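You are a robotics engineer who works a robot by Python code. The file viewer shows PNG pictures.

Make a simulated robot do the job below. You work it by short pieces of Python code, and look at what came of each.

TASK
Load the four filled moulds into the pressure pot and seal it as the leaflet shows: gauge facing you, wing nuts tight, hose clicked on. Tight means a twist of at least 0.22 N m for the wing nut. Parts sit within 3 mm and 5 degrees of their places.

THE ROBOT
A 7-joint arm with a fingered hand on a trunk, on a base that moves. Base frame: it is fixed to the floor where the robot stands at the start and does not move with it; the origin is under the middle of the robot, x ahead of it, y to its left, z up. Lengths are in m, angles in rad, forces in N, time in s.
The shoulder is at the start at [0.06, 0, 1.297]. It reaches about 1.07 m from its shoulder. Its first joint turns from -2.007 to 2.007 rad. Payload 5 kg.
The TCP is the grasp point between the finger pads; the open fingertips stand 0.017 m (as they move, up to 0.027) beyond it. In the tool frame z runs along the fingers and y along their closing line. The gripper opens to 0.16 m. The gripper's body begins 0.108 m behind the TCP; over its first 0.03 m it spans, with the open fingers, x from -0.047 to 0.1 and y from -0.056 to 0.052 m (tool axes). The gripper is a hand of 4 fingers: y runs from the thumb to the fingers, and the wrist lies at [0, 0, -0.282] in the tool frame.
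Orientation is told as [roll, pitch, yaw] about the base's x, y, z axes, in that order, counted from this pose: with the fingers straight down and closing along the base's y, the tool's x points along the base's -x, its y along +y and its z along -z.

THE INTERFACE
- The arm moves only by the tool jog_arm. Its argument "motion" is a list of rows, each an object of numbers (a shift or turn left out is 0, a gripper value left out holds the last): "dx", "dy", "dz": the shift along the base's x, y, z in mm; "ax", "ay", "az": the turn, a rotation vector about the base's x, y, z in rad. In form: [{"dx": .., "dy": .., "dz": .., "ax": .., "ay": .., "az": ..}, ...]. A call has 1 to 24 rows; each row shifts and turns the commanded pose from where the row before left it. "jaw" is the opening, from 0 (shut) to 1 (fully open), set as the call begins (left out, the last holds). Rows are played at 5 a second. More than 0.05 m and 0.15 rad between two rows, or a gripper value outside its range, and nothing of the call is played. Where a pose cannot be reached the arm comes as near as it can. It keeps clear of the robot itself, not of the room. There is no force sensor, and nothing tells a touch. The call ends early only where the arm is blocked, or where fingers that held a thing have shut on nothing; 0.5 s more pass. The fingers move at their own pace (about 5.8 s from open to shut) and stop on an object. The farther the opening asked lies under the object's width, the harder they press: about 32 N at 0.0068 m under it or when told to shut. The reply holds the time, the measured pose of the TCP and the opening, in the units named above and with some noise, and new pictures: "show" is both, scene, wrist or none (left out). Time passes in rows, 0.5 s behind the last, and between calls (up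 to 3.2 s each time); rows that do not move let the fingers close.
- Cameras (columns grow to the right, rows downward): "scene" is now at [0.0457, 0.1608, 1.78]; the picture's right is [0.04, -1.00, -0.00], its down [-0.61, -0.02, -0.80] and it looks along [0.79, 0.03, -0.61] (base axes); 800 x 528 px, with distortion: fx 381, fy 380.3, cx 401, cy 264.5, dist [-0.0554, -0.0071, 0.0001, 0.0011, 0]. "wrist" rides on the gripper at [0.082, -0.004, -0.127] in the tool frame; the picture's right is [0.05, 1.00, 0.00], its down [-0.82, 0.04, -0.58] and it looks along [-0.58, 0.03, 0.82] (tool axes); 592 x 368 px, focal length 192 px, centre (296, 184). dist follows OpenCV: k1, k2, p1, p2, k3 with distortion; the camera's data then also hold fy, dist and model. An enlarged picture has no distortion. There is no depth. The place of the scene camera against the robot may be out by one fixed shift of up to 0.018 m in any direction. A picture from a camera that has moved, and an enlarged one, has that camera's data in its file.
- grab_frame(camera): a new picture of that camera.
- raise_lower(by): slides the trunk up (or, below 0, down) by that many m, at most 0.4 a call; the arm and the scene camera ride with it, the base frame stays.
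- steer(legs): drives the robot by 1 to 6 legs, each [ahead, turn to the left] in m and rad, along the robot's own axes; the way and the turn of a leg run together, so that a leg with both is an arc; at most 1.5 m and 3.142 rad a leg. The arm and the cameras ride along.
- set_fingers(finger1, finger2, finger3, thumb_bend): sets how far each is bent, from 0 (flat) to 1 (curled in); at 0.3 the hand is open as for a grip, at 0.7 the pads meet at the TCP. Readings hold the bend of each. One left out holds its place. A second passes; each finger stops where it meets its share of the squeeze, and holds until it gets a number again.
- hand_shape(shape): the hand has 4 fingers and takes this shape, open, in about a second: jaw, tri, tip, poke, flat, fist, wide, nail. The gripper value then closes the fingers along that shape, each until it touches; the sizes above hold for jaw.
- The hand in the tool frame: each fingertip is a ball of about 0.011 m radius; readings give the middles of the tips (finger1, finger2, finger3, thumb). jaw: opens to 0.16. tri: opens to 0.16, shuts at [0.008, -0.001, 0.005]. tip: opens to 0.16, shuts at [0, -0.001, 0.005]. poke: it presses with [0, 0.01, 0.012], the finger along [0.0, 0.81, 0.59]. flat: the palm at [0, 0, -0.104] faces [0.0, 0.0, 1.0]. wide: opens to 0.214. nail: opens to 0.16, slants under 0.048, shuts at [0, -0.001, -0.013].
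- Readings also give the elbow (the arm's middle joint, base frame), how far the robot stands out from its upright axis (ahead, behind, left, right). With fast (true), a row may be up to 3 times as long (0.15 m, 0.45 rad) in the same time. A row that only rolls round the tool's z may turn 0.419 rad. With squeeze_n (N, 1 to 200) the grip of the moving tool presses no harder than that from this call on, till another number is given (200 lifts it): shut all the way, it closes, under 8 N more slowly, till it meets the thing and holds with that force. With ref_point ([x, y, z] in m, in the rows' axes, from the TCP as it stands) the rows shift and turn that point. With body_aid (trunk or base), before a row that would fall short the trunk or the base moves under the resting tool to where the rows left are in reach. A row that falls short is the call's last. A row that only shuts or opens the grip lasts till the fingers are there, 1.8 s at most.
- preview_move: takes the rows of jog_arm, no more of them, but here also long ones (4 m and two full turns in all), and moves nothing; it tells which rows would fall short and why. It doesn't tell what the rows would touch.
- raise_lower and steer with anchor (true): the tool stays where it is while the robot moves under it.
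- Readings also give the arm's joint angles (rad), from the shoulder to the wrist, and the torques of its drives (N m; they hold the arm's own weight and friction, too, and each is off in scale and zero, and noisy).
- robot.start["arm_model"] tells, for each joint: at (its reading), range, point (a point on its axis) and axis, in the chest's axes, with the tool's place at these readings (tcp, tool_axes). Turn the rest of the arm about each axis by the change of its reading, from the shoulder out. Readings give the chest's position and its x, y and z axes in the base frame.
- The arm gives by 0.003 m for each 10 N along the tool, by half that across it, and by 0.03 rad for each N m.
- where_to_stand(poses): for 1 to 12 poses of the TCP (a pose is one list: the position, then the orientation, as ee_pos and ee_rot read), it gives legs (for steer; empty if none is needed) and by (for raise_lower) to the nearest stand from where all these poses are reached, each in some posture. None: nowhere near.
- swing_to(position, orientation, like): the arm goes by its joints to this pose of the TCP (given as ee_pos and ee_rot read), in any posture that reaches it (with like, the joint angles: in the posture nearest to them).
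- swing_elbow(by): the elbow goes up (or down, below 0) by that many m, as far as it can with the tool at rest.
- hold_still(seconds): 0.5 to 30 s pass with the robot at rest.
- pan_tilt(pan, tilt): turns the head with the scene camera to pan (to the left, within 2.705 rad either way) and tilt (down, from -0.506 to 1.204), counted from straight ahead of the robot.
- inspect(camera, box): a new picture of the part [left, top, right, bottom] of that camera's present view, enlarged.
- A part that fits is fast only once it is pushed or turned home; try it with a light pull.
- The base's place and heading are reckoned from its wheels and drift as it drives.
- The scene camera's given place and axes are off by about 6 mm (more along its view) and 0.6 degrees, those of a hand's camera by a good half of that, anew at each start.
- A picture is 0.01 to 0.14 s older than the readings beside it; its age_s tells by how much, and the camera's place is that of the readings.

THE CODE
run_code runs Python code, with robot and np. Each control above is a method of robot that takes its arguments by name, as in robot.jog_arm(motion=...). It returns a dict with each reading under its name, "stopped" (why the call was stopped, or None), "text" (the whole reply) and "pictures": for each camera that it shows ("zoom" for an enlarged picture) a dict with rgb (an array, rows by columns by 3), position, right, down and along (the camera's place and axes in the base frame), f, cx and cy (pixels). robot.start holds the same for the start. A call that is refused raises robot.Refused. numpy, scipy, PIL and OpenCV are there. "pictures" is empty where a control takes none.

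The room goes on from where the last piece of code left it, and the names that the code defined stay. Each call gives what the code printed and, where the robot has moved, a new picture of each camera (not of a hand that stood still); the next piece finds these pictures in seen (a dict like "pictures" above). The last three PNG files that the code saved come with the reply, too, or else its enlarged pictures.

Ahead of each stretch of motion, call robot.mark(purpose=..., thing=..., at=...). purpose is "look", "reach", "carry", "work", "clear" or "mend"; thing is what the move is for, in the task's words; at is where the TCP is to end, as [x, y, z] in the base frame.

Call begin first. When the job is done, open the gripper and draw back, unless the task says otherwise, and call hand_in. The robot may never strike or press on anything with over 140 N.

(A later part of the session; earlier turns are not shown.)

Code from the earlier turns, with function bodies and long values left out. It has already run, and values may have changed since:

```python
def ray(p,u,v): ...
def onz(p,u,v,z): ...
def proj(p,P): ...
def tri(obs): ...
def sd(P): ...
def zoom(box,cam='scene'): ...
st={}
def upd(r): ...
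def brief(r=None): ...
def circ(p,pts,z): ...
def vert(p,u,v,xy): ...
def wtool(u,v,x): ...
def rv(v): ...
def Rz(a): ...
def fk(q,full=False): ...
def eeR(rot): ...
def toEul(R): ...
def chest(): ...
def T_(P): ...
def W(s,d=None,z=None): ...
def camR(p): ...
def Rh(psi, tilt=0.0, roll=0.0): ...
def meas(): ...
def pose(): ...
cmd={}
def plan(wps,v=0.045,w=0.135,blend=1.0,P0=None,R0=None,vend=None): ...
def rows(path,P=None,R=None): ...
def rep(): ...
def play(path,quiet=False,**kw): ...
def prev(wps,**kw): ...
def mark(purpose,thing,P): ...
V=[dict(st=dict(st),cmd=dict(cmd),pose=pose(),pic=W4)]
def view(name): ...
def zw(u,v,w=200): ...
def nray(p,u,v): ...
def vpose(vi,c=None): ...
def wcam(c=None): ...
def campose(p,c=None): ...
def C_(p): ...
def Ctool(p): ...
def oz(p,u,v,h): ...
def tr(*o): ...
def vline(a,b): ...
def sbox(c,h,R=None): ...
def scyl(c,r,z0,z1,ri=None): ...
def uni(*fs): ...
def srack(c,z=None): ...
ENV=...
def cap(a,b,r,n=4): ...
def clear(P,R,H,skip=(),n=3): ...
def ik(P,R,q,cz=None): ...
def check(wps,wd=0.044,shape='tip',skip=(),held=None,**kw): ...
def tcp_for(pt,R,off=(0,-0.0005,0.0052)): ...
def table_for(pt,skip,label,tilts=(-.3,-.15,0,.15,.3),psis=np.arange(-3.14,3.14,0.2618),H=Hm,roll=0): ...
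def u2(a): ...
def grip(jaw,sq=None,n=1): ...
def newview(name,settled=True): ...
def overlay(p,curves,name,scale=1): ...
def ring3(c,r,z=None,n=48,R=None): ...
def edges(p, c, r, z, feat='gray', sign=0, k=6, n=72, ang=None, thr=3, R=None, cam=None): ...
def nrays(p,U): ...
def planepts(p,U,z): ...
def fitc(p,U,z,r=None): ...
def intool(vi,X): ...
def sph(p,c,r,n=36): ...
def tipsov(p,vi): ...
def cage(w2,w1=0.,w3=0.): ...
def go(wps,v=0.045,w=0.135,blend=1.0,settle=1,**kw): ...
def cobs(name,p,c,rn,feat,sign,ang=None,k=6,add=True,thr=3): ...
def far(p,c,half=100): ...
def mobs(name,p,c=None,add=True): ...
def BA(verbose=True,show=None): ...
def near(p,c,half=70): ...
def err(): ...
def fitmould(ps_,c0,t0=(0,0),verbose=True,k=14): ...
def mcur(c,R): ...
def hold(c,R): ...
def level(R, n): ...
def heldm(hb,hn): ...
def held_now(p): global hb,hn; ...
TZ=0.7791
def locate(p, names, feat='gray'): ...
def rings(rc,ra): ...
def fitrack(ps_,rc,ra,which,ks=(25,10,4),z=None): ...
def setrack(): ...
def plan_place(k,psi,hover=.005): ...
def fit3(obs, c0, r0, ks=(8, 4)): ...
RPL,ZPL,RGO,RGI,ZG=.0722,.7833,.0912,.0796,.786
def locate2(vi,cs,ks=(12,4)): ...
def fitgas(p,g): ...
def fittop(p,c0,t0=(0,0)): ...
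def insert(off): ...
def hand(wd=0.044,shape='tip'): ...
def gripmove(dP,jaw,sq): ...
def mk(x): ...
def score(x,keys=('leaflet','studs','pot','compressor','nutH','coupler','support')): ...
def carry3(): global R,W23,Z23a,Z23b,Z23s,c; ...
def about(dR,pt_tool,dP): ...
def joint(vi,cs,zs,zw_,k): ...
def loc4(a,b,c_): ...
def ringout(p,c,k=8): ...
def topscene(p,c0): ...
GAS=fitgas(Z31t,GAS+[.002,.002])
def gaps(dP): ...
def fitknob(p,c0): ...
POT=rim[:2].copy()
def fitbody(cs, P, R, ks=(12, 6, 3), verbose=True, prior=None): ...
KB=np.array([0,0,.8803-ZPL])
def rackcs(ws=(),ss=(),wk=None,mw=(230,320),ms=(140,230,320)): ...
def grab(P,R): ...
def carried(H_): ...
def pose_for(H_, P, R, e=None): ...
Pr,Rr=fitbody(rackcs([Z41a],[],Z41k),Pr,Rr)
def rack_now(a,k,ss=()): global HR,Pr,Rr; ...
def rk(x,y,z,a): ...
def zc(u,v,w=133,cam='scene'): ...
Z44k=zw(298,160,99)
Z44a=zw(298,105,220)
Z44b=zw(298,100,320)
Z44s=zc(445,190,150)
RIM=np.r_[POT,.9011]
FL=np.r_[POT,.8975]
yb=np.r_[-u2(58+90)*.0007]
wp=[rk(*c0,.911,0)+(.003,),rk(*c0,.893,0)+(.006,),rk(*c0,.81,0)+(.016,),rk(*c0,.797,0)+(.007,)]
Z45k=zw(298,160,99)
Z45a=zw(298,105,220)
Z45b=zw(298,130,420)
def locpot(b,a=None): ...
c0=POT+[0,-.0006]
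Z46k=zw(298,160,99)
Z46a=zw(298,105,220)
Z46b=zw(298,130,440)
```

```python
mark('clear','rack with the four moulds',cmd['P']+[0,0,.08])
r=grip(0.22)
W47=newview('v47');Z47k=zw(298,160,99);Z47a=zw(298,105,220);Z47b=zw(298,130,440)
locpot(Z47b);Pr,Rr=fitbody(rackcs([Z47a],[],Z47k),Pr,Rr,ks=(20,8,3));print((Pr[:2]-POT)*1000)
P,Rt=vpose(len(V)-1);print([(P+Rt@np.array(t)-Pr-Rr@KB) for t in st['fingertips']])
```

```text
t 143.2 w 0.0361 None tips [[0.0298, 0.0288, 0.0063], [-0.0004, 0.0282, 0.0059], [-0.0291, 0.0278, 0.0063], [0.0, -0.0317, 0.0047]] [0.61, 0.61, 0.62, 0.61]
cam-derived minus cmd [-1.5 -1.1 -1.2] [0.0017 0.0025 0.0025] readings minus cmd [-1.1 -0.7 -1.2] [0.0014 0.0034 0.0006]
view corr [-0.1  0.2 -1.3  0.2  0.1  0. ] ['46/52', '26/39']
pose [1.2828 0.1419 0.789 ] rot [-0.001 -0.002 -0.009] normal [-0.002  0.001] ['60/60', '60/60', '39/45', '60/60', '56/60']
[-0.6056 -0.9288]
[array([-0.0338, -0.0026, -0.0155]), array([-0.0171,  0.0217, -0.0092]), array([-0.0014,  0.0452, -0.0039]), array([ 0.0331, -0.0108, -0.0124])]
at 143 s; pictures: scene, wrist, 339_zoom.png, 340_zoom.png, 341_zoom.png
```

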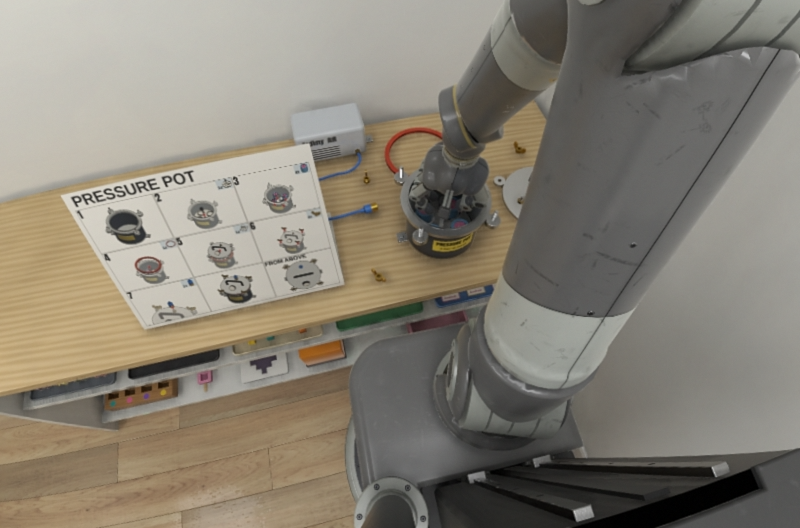

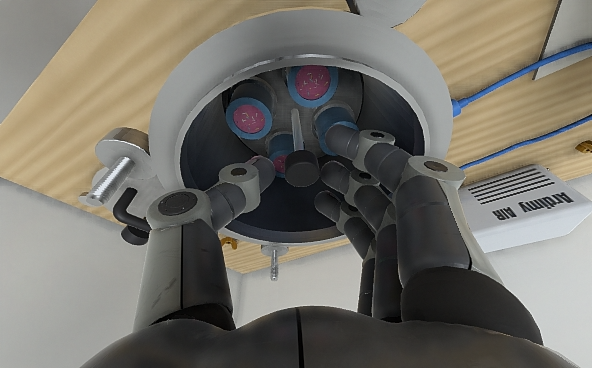

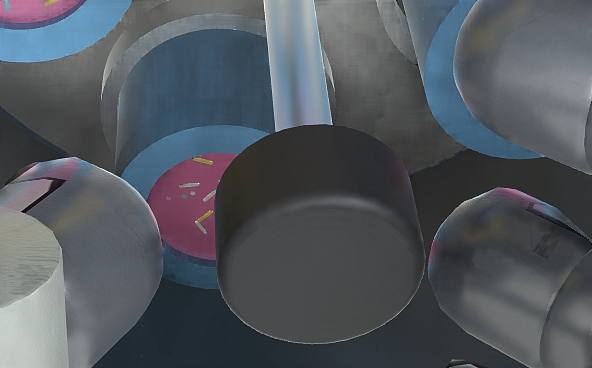

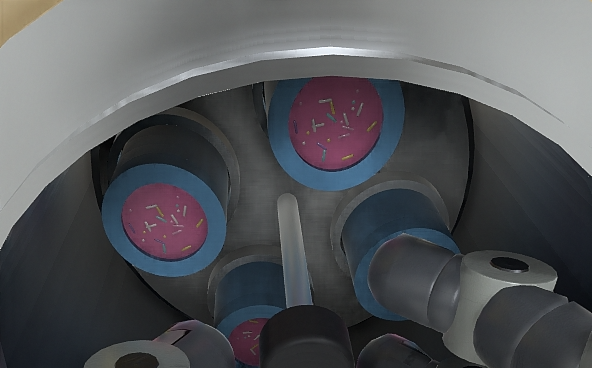

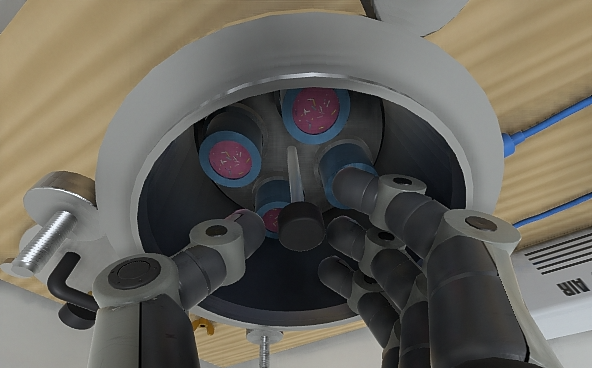

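```python
ENV['rackin']=uni(scyl(Pr,.0128,.873,.886),scyl(Pr,.066,TZ,.826));ENV['gasket']=scyl(GAS,.0912,TZ,ZG,.0796)
ENV['pot']=uni(scyl(POT,.081,TZ,.901,.076),scyl(POT,.092,.886,.8975,.076))
RG_=Rh(np.radians(102));P0=cmd['P'].copy()
wp=[(P0+[-.002,.001,.025],None,.012),(P0+[-.002,.005,.075],None,.025),(np.r_[GAS[0],.30,.955],Rh(np.radians(88),.05)),(np.r_[GAS,.885],RG_,.03)]
check(wp,.036,'jaw',v=.04)
mark('reach','gasket',np.r_[GAS,.79])
go(wp,v=.04,settle=0)
r=upd(robot.hand_shape(shape='wide'));print(st['fingertips'],st['gripper_width'],st['bend'])
Z48p=zc(443,205,140)
```

```text
14 rows; clearance [(5, 'rackin', 'f2', 0), (7, 'pot', 'th', 0), (22, 'studs', 'th', 0), (73, 'compressor', 'f3', 13), (81, 'wallB', 'box', 13), (86, 'table', 'f1', 0)]
   q end [ 0.24  0.7   0.23  1.51 -0.48  1.13 -2.1   0.  ] min [ 0.24  0.01  0.21  1.51 -0.48  0.44 -2.1   0.  ] max [ 0.34  0.7   0.23  2.43 -0.2   1.13 -1.19  0.  ]
14 rows: every row is in reach
t 146.6 stop None | cmd [1.2977 0.3711 0.885 ] fk-cmd [-0.6 -0.  -2. ] ee-cmd [-0.8  0.5 -1.9] rot err [-0.001 -0.001  0.004] w 0.0357
   q [0.304, 0.709, 0.314, 1.506, -0.555, 1.133, -2.056] tau [-1.92, -24.66, 0.66, -12.35, -0.31, 0.07, 0.15] chest z 1.0876 elbow [1.299 0.027 1.356]
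[[0.03, 0.1125, -0.008], [-0.0006, 0.1145, -0.0083], [-0.0295, 0.1131, -0.0087], [0.0003, -0.1159, -0.0119]] 0.1706 [0.12, 0.12, 0.13, 0.35]
at 148 s; pictures: scene, wrist, 346_zoom.png
```

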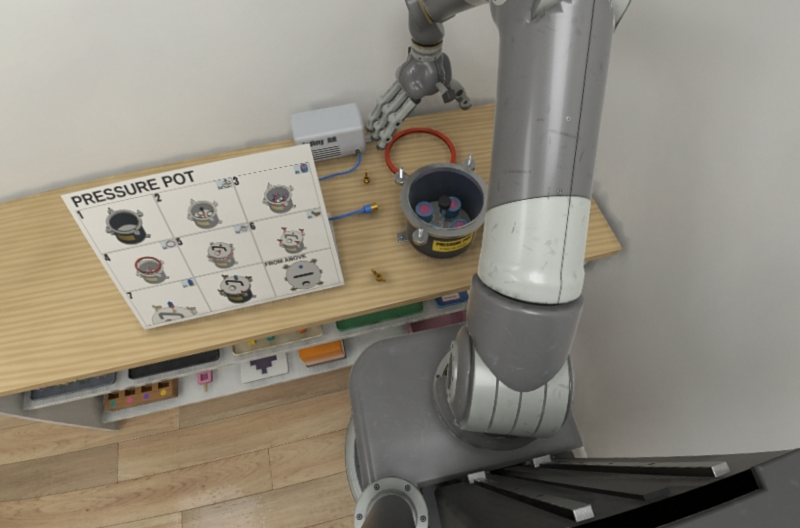

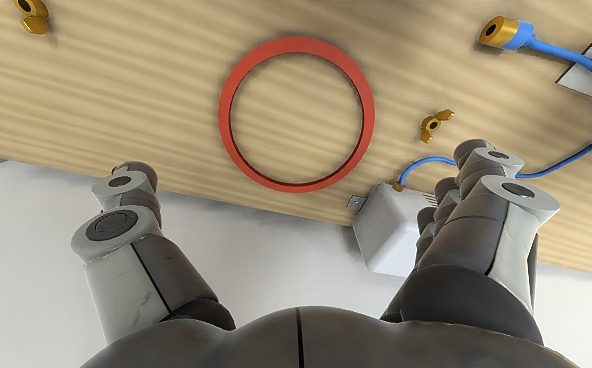

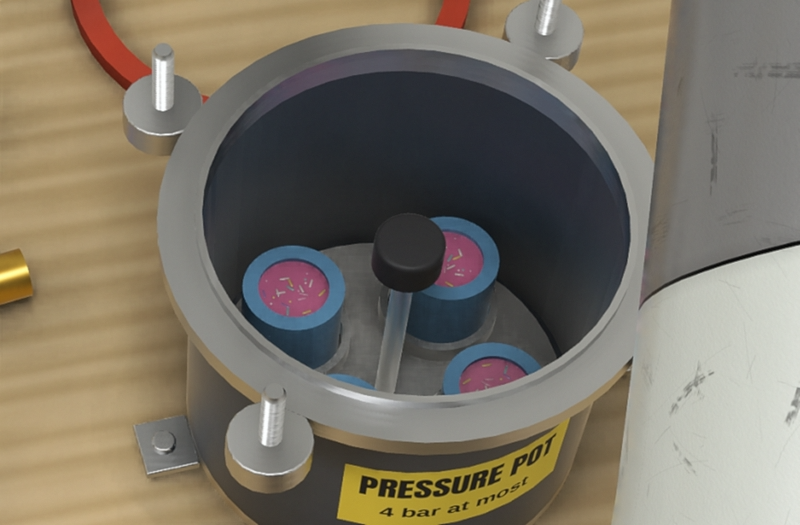

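```python
go([(np.r_[GAS+[.001,0],.815],RG_,.022)],jaw=0.895,settle=1);print(st['fingertips'],st['gripper_width'],st['bend'])
W49=newview('v49');Z49a=zw(298,150,330);Z49s=zc(420,150,150)
def gascs(ws=(),ss=()):
    cs=[]
    for p in ws: cs+=[(p,[0,0,0],RGO,'red',-1,'far',105,1),(p,[0,0,0],RGI,'red',1,'near',50,1),(p,[0,0,0],RGI,'gray',1,'far',90,1)]
    for p in ss: cs+=[(p,[0,0,0],RGO,'red',-1,'far',85,.7),(p,[0,0,0],RGI,'red',1,'near',70,.7)]
    return cs
Pg,Rg=fitbody(gascs([Z49a]),np.r_[GAS,ZG],np.eye(3));print(intool(len(V)-1,Pg))
```

```text
t 149.4 stop None | cmd [1.2987 0.3711 0.815 ] fk-cmd [-0.9 -1.4 -2.2] ee-cmd [-1.5 -1.  -2.2] rot err [-0.002 -0.001  0.002] w 0.1895
   q [0.293, 0.81, 0.295, 1.529, -0.55, 0.99, -1.984] tau [-1.55, -25.78, 1.18, -10.86, -0.03, -0.04, 0.14] chest z 1.0876 elbow [1.306 0.052 1.328]
[[0.0296, 0.1069, -0.0036], [0.0004, 0.1059, -0.0044], [-0.0308, 0.1062, -0.0043], [0.0001, -0.1097, -0.0061]] 0.1895 [0.18, 0.18, 0.18, 0.05]
cam-derived minus cmd [-2.4 -1.5 -1.6] [-0.0027 -0.0019  0.0051] readings minus cmd [-1.2 -1.2 -2.2] [-0.0016 -0.001   0.0022]
pose [1.297  0.3715 0.7861] rot [-0.003  0.001  0.   ] normal [0.001 0.003] ['60/60', '46/60', '59/60']
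[-0.0018 -0.0003  0.0269]
at 149 s; pictures: scene, wrist, 350_zoom.png, 351_zoom.png
```

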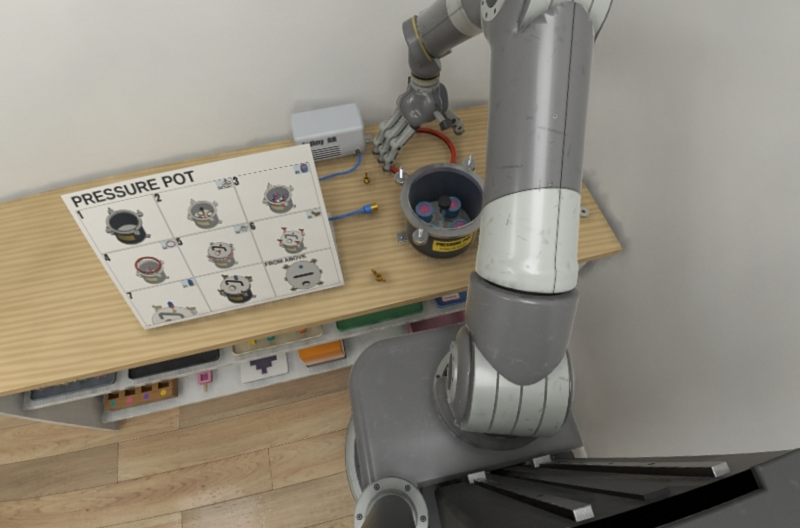

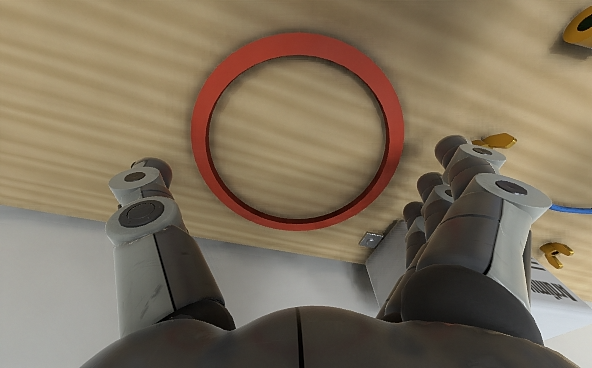

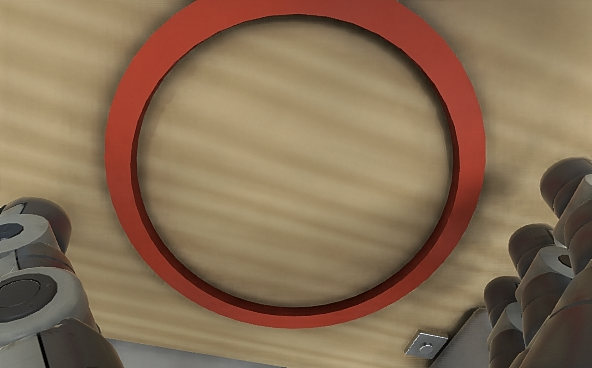

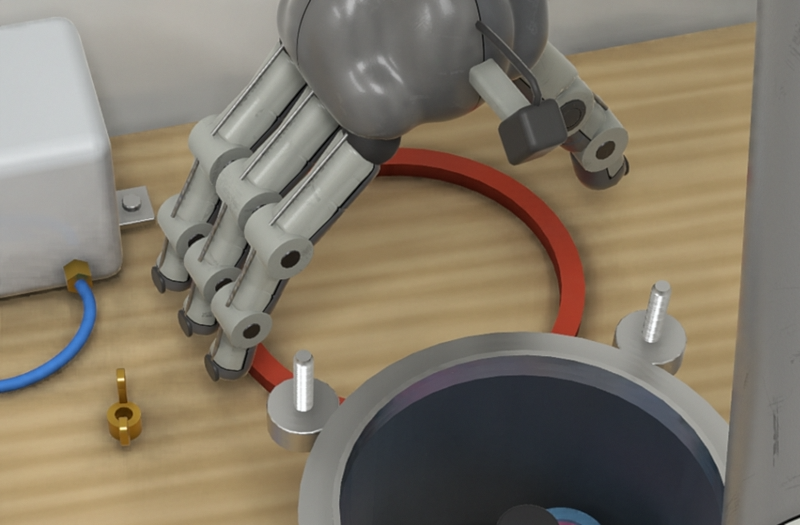

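```python
G=np.r_[Pg[:2],.7903]-err()
go([(G+[0,0,.008],RG_,.012),(G,RG_,.005)],blend=.6,settle=0)
r=grip(0,8)
W50=newview('v50');Z50a=zw(298,160,400);Z50s=zc(420,150,150)
Pg,Rg=fitbody(gascs([Z50a]),Pg,Rg);HG=grab(Pg,Rg);print(HG[0])
```

```text
t 150.6 stop None | cmd [1.2986 0.3728 0.7923] fk-cmd [-0.5 -1.  -1.1] ee-cmd [-1.1 -0.9 -1.5] rot err [-0.    -0.001  0.002] w 0.1892
   q [0.288, 0.848, 0.288, 1.522, -0.55, 0.951, -1.965] tau [-1.77, -26.8, 0.36, -10.66, -0.13, 0.07, 0.15] chest z 1.0876 elbow [1.309 0.06  1.313]
t 153.8 w 0.1654 None tips [[0.0294, 0.0899, 0.0058], [0.0, 0.095, 0.0042], [-0.0309, 0.0904, 0.0058], [0.0001, -0.1036, -0.0011]] [0.3, 0.27, 0.3, 0.17]
cam-derived minus cmd [-2.3 -0.8  2.1] [-0.0004  0.0064  0.0055] readings minus cmd [-1.4 -1.   1.6] [0.0001 0.008  0.0053]
pose [1.301  0.373  0.7856] rot [-0.005  0.002 -0.   ] normal [0.002 0.005] ['51/60', '42/60', '57/58']
[-0.0002 -0.0043  0.0085]
at 154 s; pictures: scene, wrist, 356_zoom.png, 357_zoom.png
```

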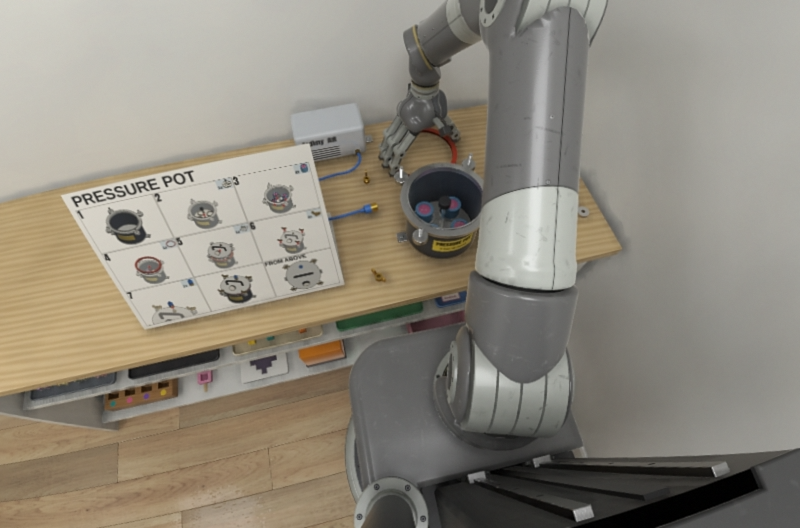

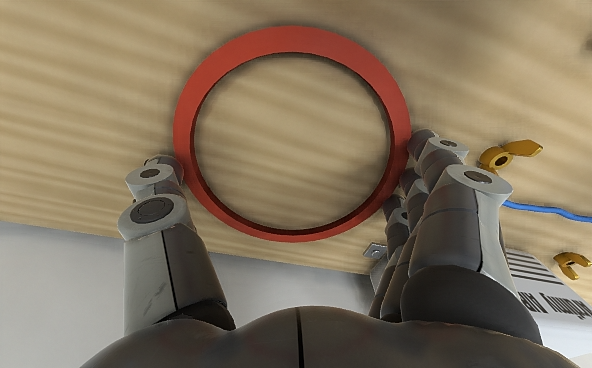

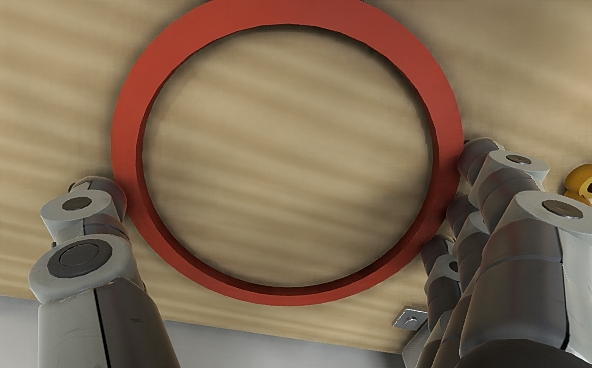

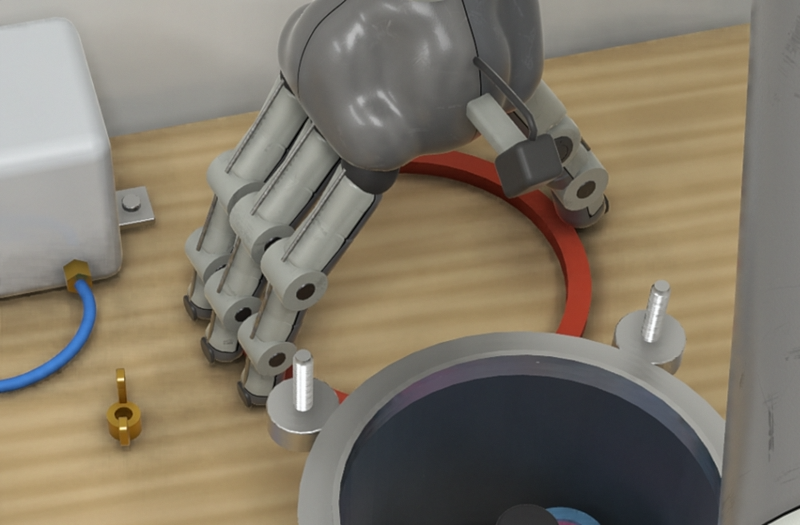

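```python
RG2=Rh(np.radians(102),0,-.033)
play([(cmd['P']+[0,0,.0016],RG2)]*2,jaw=0.87);print(st['fingertips'])
r=grip(0,8)
W51=newview('v51');Z51a=zw(298,150,400);Z51s=zc(420,150,150)
Pg,Rg=fitbody(gascs([Z51a]),Pg,Rg);HG=grab(Pg,Rg);print(HG[0])
def tipsrel(P0,R0):
    P,Rt=vpose(len(V)-1);return np.array([R0.T@(P+Rt@np.array(t)-P0) for t in st['fingertips']])
print(tipsrel(Pg,Rg)[:,2],np.linalg.norm(tipsrel(Pg,Rg)[:,:2],axis=1)-RGO)
```

```text
t 154.6 stop None | cmd [1.2986 0.3728 0.7939] fk-cmd [ 0.3 -2.5 -0.2] ee-cmd [-0.6 -2.5 -1.6] rot err [ 0.003 -0.007  0.004] w 0.1745
   q [0.314, 0.848, 0.307, 1.52, -0.534, 0.962, -1.997] tau [-1.85, -25.83, 1.63, -10.93, -0.08, 0.21, 0.1] chest z 1.0875 elbow [1.313 0.056 1.314]
[[0.0299, 0.0934, 0.0047], [-0.0008, 0.0999, 0.0012], [-0.0295, 0.0953, 0.0046], [0.0004, -0.1068, -0.004]]
t 156.6 w 0.1712 None tips [[0.0293, 0.0884, 0.0058], [0.0001, 0.093, 0.0032], [-0.0294, 0.0881, 0.0067], [0.0001, -0.1038, -0.0034]] [0.31, 0.28, 0.31, 0.07]
cam-derived minus cmd [-1.  -1.6 -0.2] [ 0.0045 -0.0066  0.0042] readings minus cmd [-0.2 -1.7 -0.2] [ 0.0044 -0.0053  0.0028]
pose [1.3029 0.3733 0.7852] rot [-0.004  0.004 -0.   ] normal [0.004 0.004] ['49/60', '43/60', '50/56']
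[-0.0011 -0.0053  0.0084]
[0.0045 0.0074 0.0039 0.0096] [0.0073 0.007  0.0064 0.0075]
at 157 s; pictures: scene, wrist, 362_zoom.png, 363_zoom.png
```

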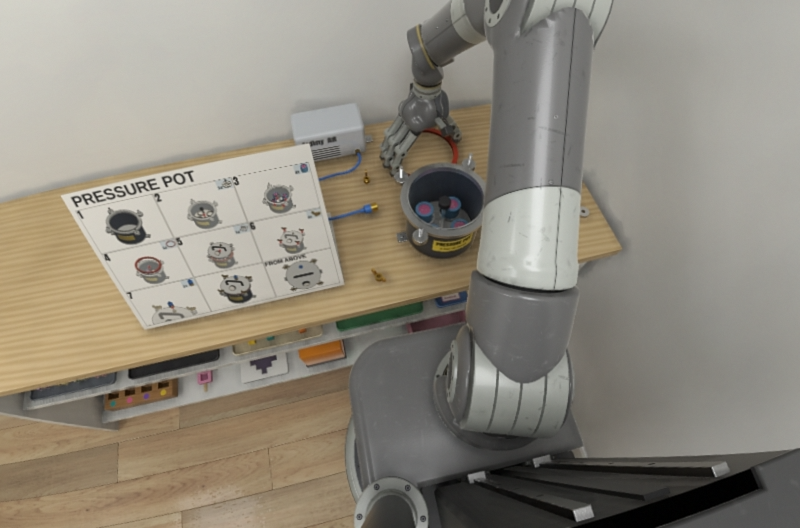

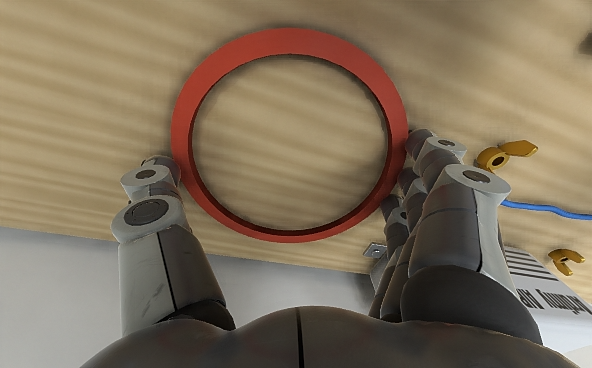

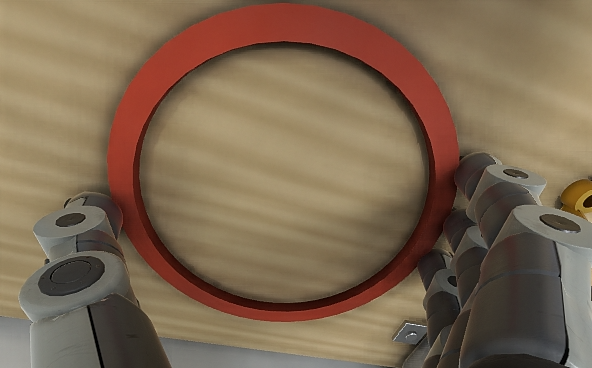

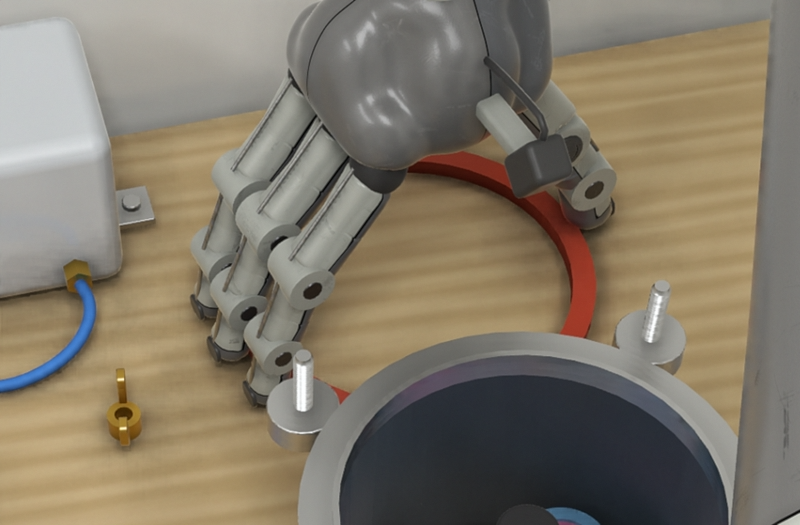

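```python
mark('carry','gasket',np.r_[POT,.912])
go([(cmd['P']+[0,0,.009],None,.003)],blend=.4,settle=1);print(st['fingertips'])
W52=newview('v52');Z52a=zw(298,150,400);Z52s=zc(420,150,150)
Pg,Rg=fitbody(gascs([Z52a]),*carried(HG),ks=(16,8,3));HG=grab(Pg,Rg);print(HG[0])
print(tipsrel(Pg,Rg)[:,2],np.linalg.norm(tipsrel(Pg,Rg)[:,:2],axis=1)-RGO)
```

```text
t 158.0 stop None | cmd [1.2986 0.3728 0.8029] fk-cmd [-1.  -1.   0.3] ee-cmd [-2.5 -1.4  0.1] rot err [ 0.002 -0.01   0.003] w 0.1527
   q [0.309, 0.836, 0.307, 1.513, -0.538, 0.986, -2.0] tau [-0.4, -23.41, -0.14, -9.72, -0.13, 0.07, 0.08] chest z 1.0879 elbow [1.31  0.055 1.321]
[[0.03, 0.0807, 0.0069], [-0.0001, 0.0853, 0.0079], [-0.0298, 0.0794, 0.0068], [-0.0006, -0.0951, 0.003]]
cam-derived minus cmd [-2.9 -1.   0.4] [ 0.0018 -0.0103  0.0023] readings minus cmd [-1.8 -1.2  0.2] [ 0.0019 -0.0103  0.0026]
pose [1.3084 0.3752 0.7901] rot [-0.013  0.052 -0.001] normal [0.052 0.012] ['47/55', '45/60', '46/54']
[-0.0009 -0.0127  0.0128]
[0.003  0.0019 0.0032 0.0123] [ 0.0073  0.0069  0.0054 -0.0091]
at 158 s; pictures: scene, wrist, 367_zoom.png, 368_zoom.png
```

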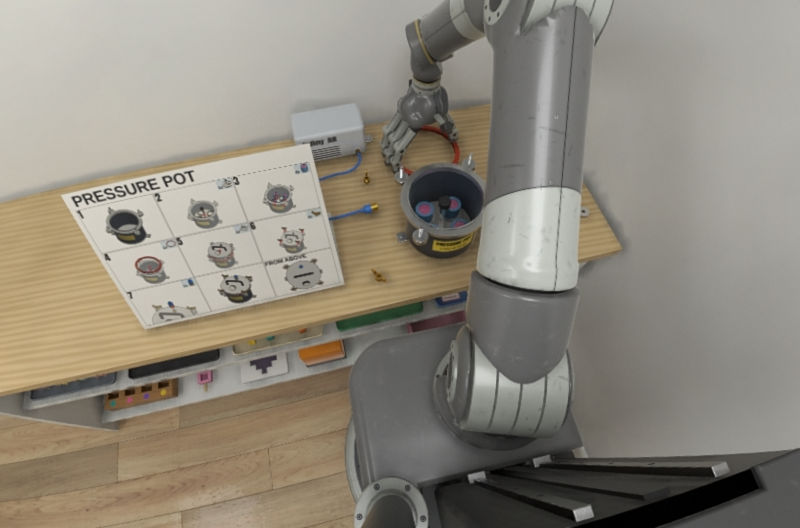

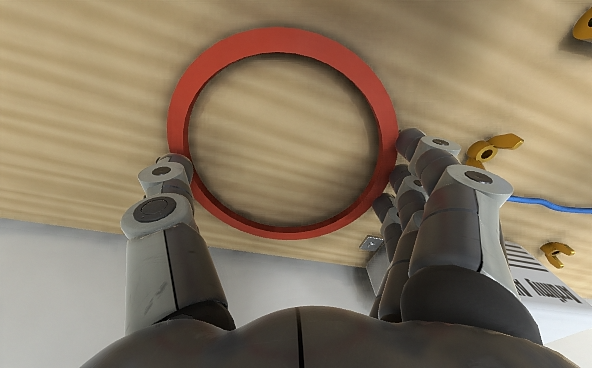

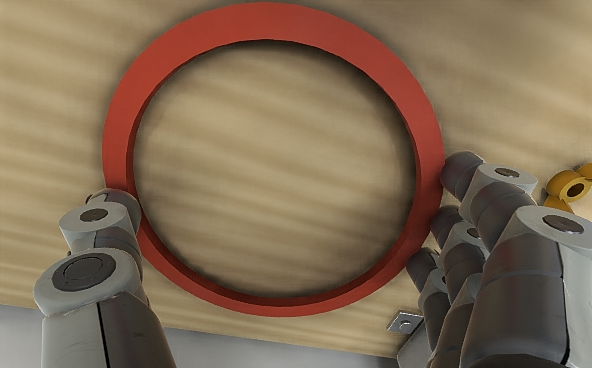

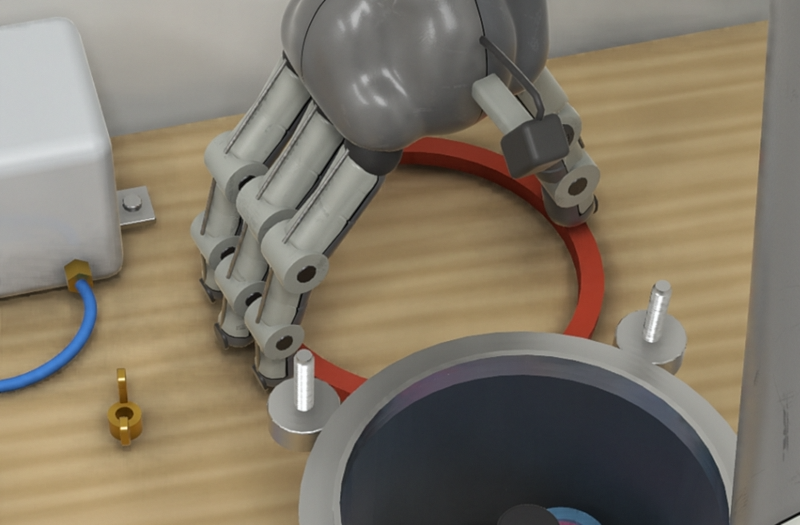

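```python
mark('mend','gasket',np.r_[1.39,.375,.83])
P0=cmd['P'].copy();R1=Rh(np.radians(102),0,.04)
play([(P0+[0,0,-.0005],R1),(P0+[0,0,-.0005],R1)]+plan([(P0+[0,0,.025],R1,.012),(np.r_[1.39,.375,.84],Rh(np.radians(90)),.03)],P0=P0,R0=R1),jaw=0.9)
r=upd(robot.hand_shape(shape='nail'));print(st['fingertips'],st['gripper_width'],st['bend'])
W53=newview('v53');Z53s=zc(435,145,170)
GAS=fitgas(Z53s,np.array([1.312,.376]));print(GAS)
```

```text
t 160.4 stop None | cmd [1.39  0.375 0.84 ] fk-cmd [-0.3 -0.  -2.3] ee-cmd [-0.1 -0.4 -1.6] rot err [-0.002  0.004  0.001] w 0.1919
   q [0.396, 0.819, 0.25, 1.422, -0.518, 1.091, -1.998] tau [-1.78, -26.83, 0.61, -11.54, -0.14, -0.03, 0.13] chest z 1.0879 elbow [1.337 0.041 1.326]
[[0.0296, 0.1254, -0.0151], [0.0003, 0.0906, 0.006], [-0.0292, 0.1238, -0.0137], [-0.0004, -0.0941, 0.0039]] 0.16 [0.01, 0.29, 0.02, 0.23]
cam-derived minus cmd [ 0.  -0.4 -0.7] [-0.0024  0.0014  0.0019] readings minus cmd [-0.1 -0.5 -1.7] [-0.0023  0.0019  0.0012]
[1.3148 0.3752]
at 161 s; pictures: scene, wrist, 373_zoom.png
```

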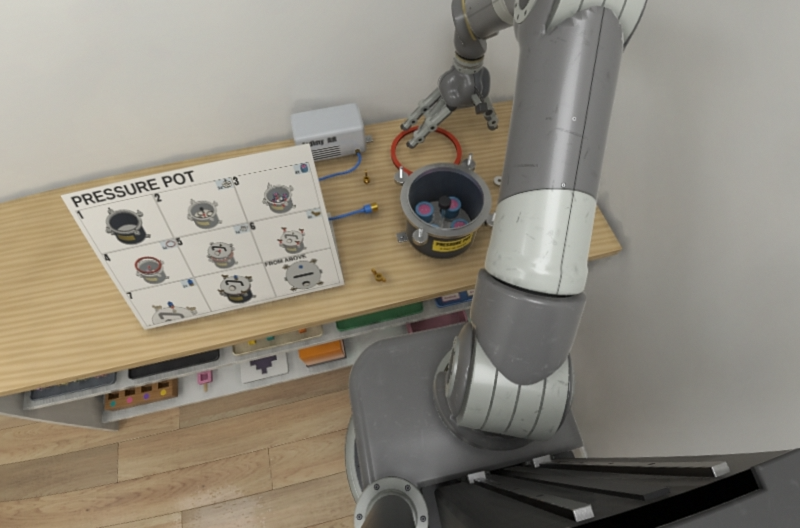

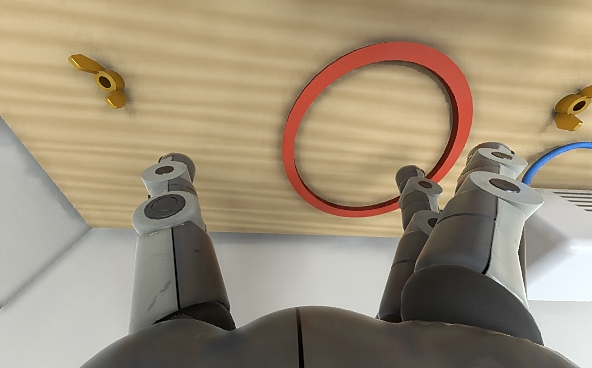

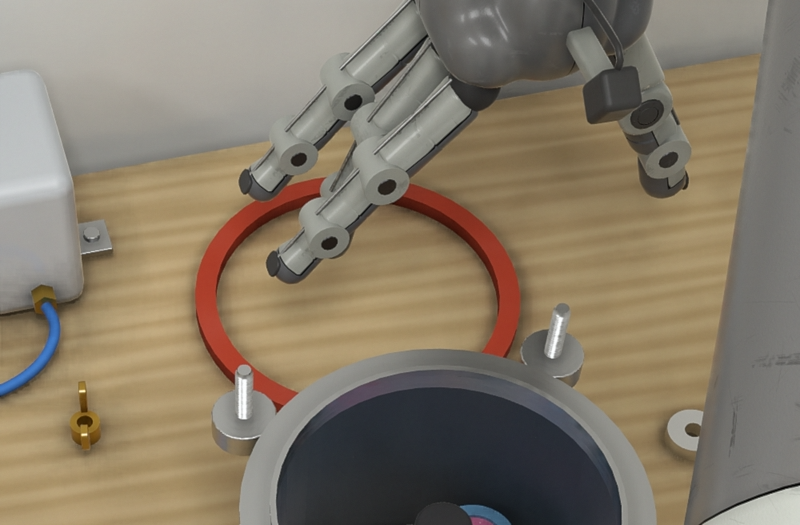

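```python
RN=Rh(np.radians(90));G=np.r_[GAS+[.0854,0],.812]
mark('reach','gasket',np.r_[G[:2],.78])
go([(G,RN,.004)],jaw=0.15,squeeze_n=20,settle=0);print(st['fingertips'])
if st['gripper_width']>.027: r=grip(0.15)
W54=newview('v54');Z54a=zw(298,160,150);Z54s=zc(460,140,133);Z54b=zw(380,140,330)
```

```text
t 166.3 stop None | cmd [1.4002 0.3752 0.812 ] fk-cmd [-1.3  0.3 -1.4] ee-cmd [-1.   1.5 -2.4] rot err [-0.003  0.002  0.001] w 0.0232
   q [0.403, 0.866, 0.243, 1.412, -0.517, 1.047, -1.99] tau [-2.21, -26.43, 0.29, -12.08, -0.09, 0.12, 0.14] chest z 1.0876 elbow [1.347 0.049 1.307]
[[0.0296, 0.1254, -0.0151], [-0.0003, 0.0219, -0.0117], [-0.0303, 0.125, -0.0148], [0.0004, -0.0237, -0.0144]]
cam-derived minus cmd [-0.9  0.3 -1.4] [-0.0034  0.0021  0.003 ] readings minus cmd [-1.1  0.9 -1.9] [-0.0034  0.0019  0.0008]
at 166 s; pictures: scene, wrist, 377_zoom.png, 378_zoom.png, 379_zoom.png
```

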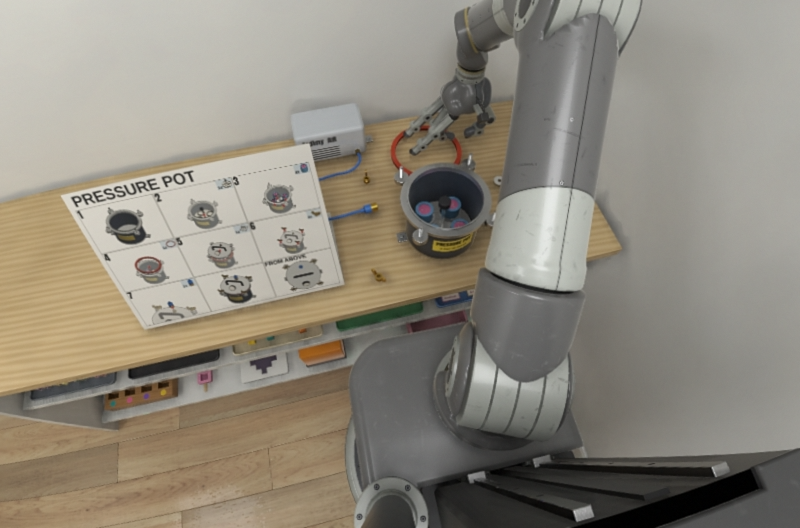

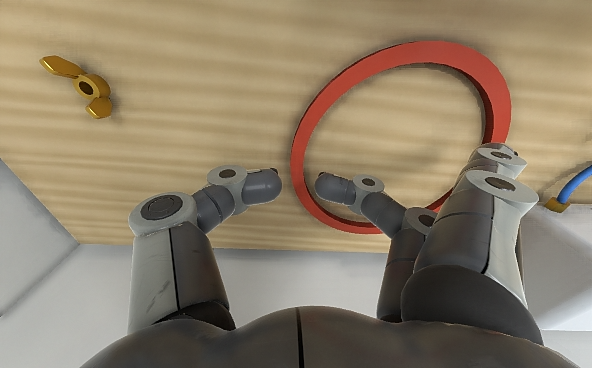

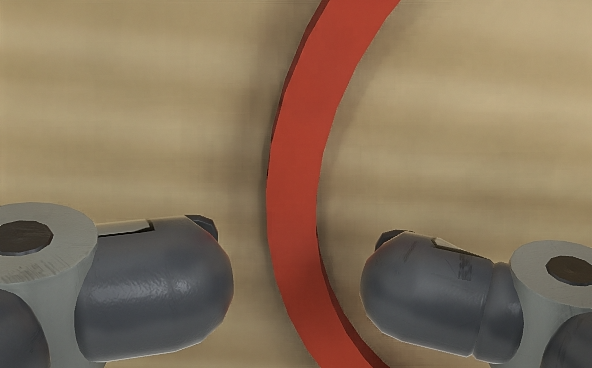

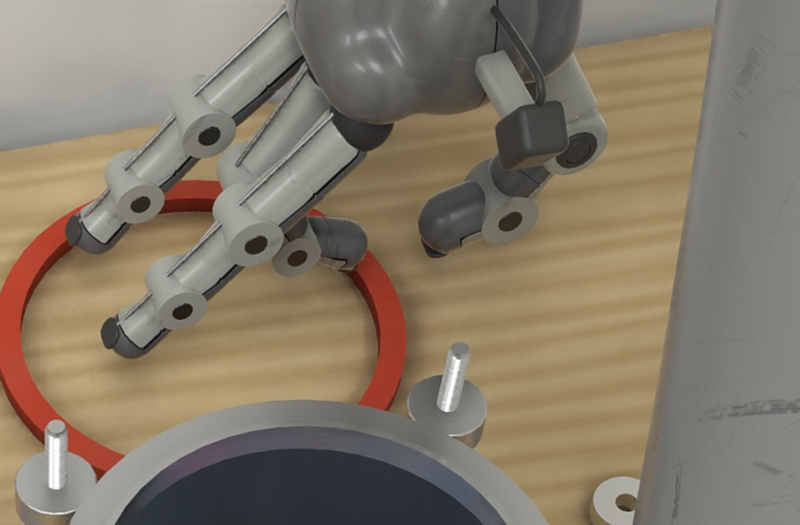

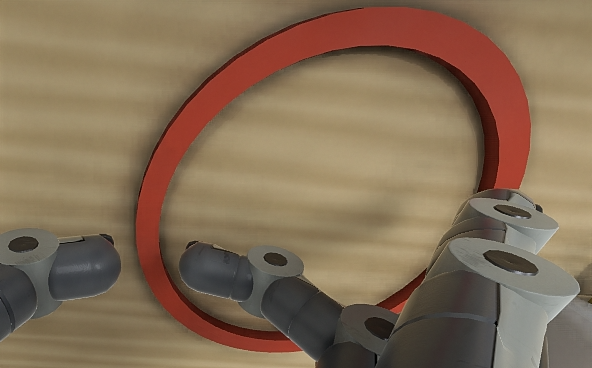

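```python
def gasfit(p,P,R,ks=(12,6,3),ss=()): 
    return fitbody([(p,[0,0,0],RGO,'red',-1,'far',180,1),(p,[0,0,0],RGI,'red',1,'near',75,1)]+gascs((),ss),P,R,ks=ks)
Pg,Rg=gasfit(Z54b,np.r_[GAS,ZG],np.eye(3))
G=np.r_[GAS+[.0854,0],TZ-.0008]-err()
go([(G+[0,0,.006],RN,.012),(G,RN,.004)],blend=.5,settle=0)
r=grip(0,5);rep()
W55=newview('v55');Z55a=zw(298,180,120);Z55s=zc(440,150,133);Z55b=zw(400,150,380)
```

```text
pose [1.3144 0.377  0.785 ] rot [-0.001  0.007  0.   ] normal [0.007 0.001] ['24/46', '49/60']
t 167.6 stop None | cmd [1.4013 0.3745 0.78  ] fk-cmd [-2.5 -0.3 -2. ] ee-cmd [-3.  -0.4 -2.7] rot err [-0.002  0.001  0.001] w 0.0235
   q [0.4, 0.915, 0.237, 1.415, -0.513, 0.986, -1.963] tau [-0.66, -26.44, -0.27, -9.2, -0.13, 0.13, 0.21] chest z 1.0877 elbow [1.351 0.062 1.294]
t 169.3 w 0.0063 None tips [[0.0305, 0.1169, -0.01], [-0.0001, 0.0123, -0.0116], [-0.0303, 0.1171, -0.0091], [0.0, -0.0172, -0.0137]] [0.08, 0.74, 0.08, 0.59]
t 169.3 stop None | cmd [1.4013 0.3745 0.78  ] fk-cmd [-2.5 -0.6 -1.2] ee-cmd [-3.  -0.7 -1.6] rot err [-0.002  0.009  0.001] w 0.0063
   q [0.407, 0.915, 0.243, 1.414, -0.51, 0.99, -1.97] tau [-0.74, -25.16, -0.73, -10.89, -0.65, -0.14, 0.08] chest z 1.0877 elbow [1.347 0.059 1.295]
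cam-derived minus cmd [-3.7  0.2 -1. ] [-0.001   0.0089  0.0021] readings minus cmd [-2.8 -0.7 -1.4] [-0.0024  0.0091  0.0009]
at 169 s; pictures: scene, wrist, 384_zoom.png, 385_zoom.png, 386_zoom.png
```

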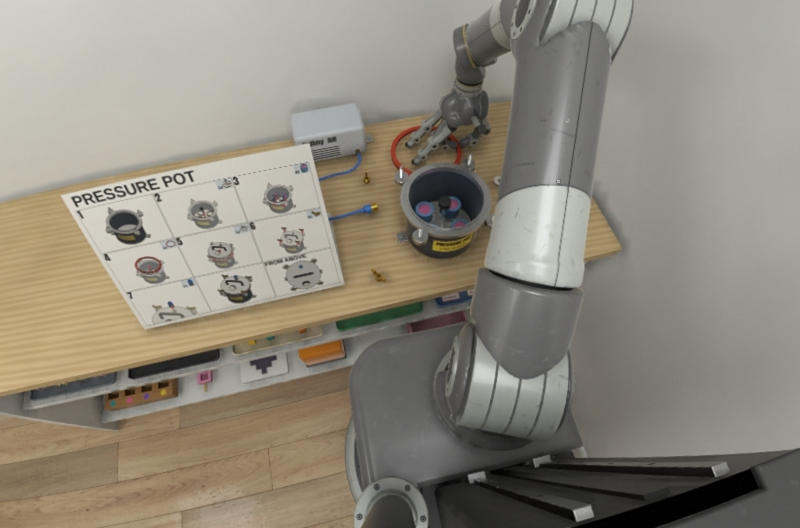

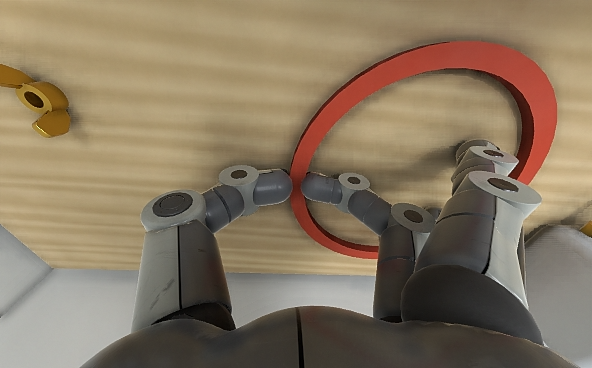

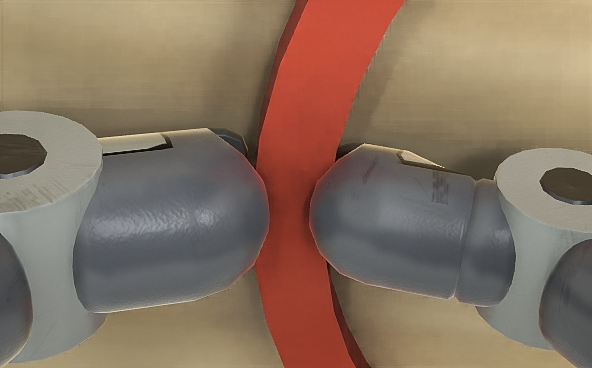

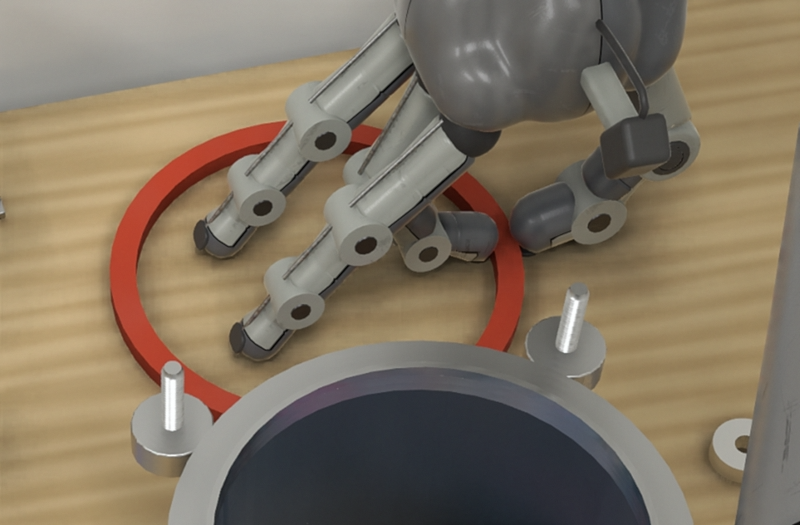

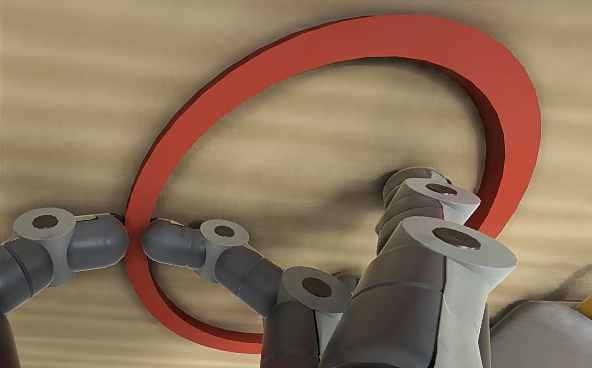

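```python
Pg,Rg=gasfit(Z55b,np.r_[GAS,ZG],np.eye(3));HG=grab(Pg,Rg);print(HG[0])
mark('carry','gasket',np.r_[POT+[.085,0],.902])
play([(cmd['P'],cmd['R'])]*2+plan([(cmd['P']+[0,0,.016],None,.005)],blend=.5)+[(cmd['P']+[0,0,.016],cmd['R'])],squeeze_n=14);print(st['fingertips'])
W56=newview('v56');Z56a=zw(298,180,120);Z56s=zc(440,150,133);Z56b=zw(400,150,380)
Pg,Rg=gasfit(Z56b,*carried(HG),ks=(20,10,5,3));HG=grab(Pg,Rg);print(HG[0])
```

```text
pose [1.3138 0.376  0.7862] rot [0.    0.006 0.   ] normal [ 0.006 -0.   ] ['30/48', '34/60']
[-0.002   0.0845 -0.0067]
t 171.3 stop None | cmd [1.4013 0.3745 0.796 ] fk-cmd [-1.1 -0.7 -1.1] ee-cmd [-1.3 -1.  -1.6] rot err [-0.003  0.002  0.   ] w 0.0038
   q [0.405, 0.888, 0.241, 1.417, -0.515, 1.016, -1.977] tau [-2.63, -27.64, 0.39, -11.18, -0.34, 0.0, 0.24] chest z 1.0876 elbow [1.346 0.053 1.301]
[[0.0296, 0.0942, 0.0046], [-0.0004, 0.0125, -0.0108], [-0.0291, 0.0936, 0.0042], [0.0004, -0.0163, -0.0138]]
cam-derived minus cmd [-1.7  0.7 -1.5] [-0.0007  0.0002  0.0016] readings minus cmd [-1.2 -0.9 -1.4] [-0.0026  0.002   0.0003]
pose [1.3153 0.3746 0.7934] rot [-0.004 -0.082 -0.001] normal [-0.081  0.004] ['21/45', '47/58']
[-0.0005  0.0846  0.0013]
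at 171 s; pictures: scene, wrist, 390_zoom.png, 391_zoom.png, 392_zoom.png
```

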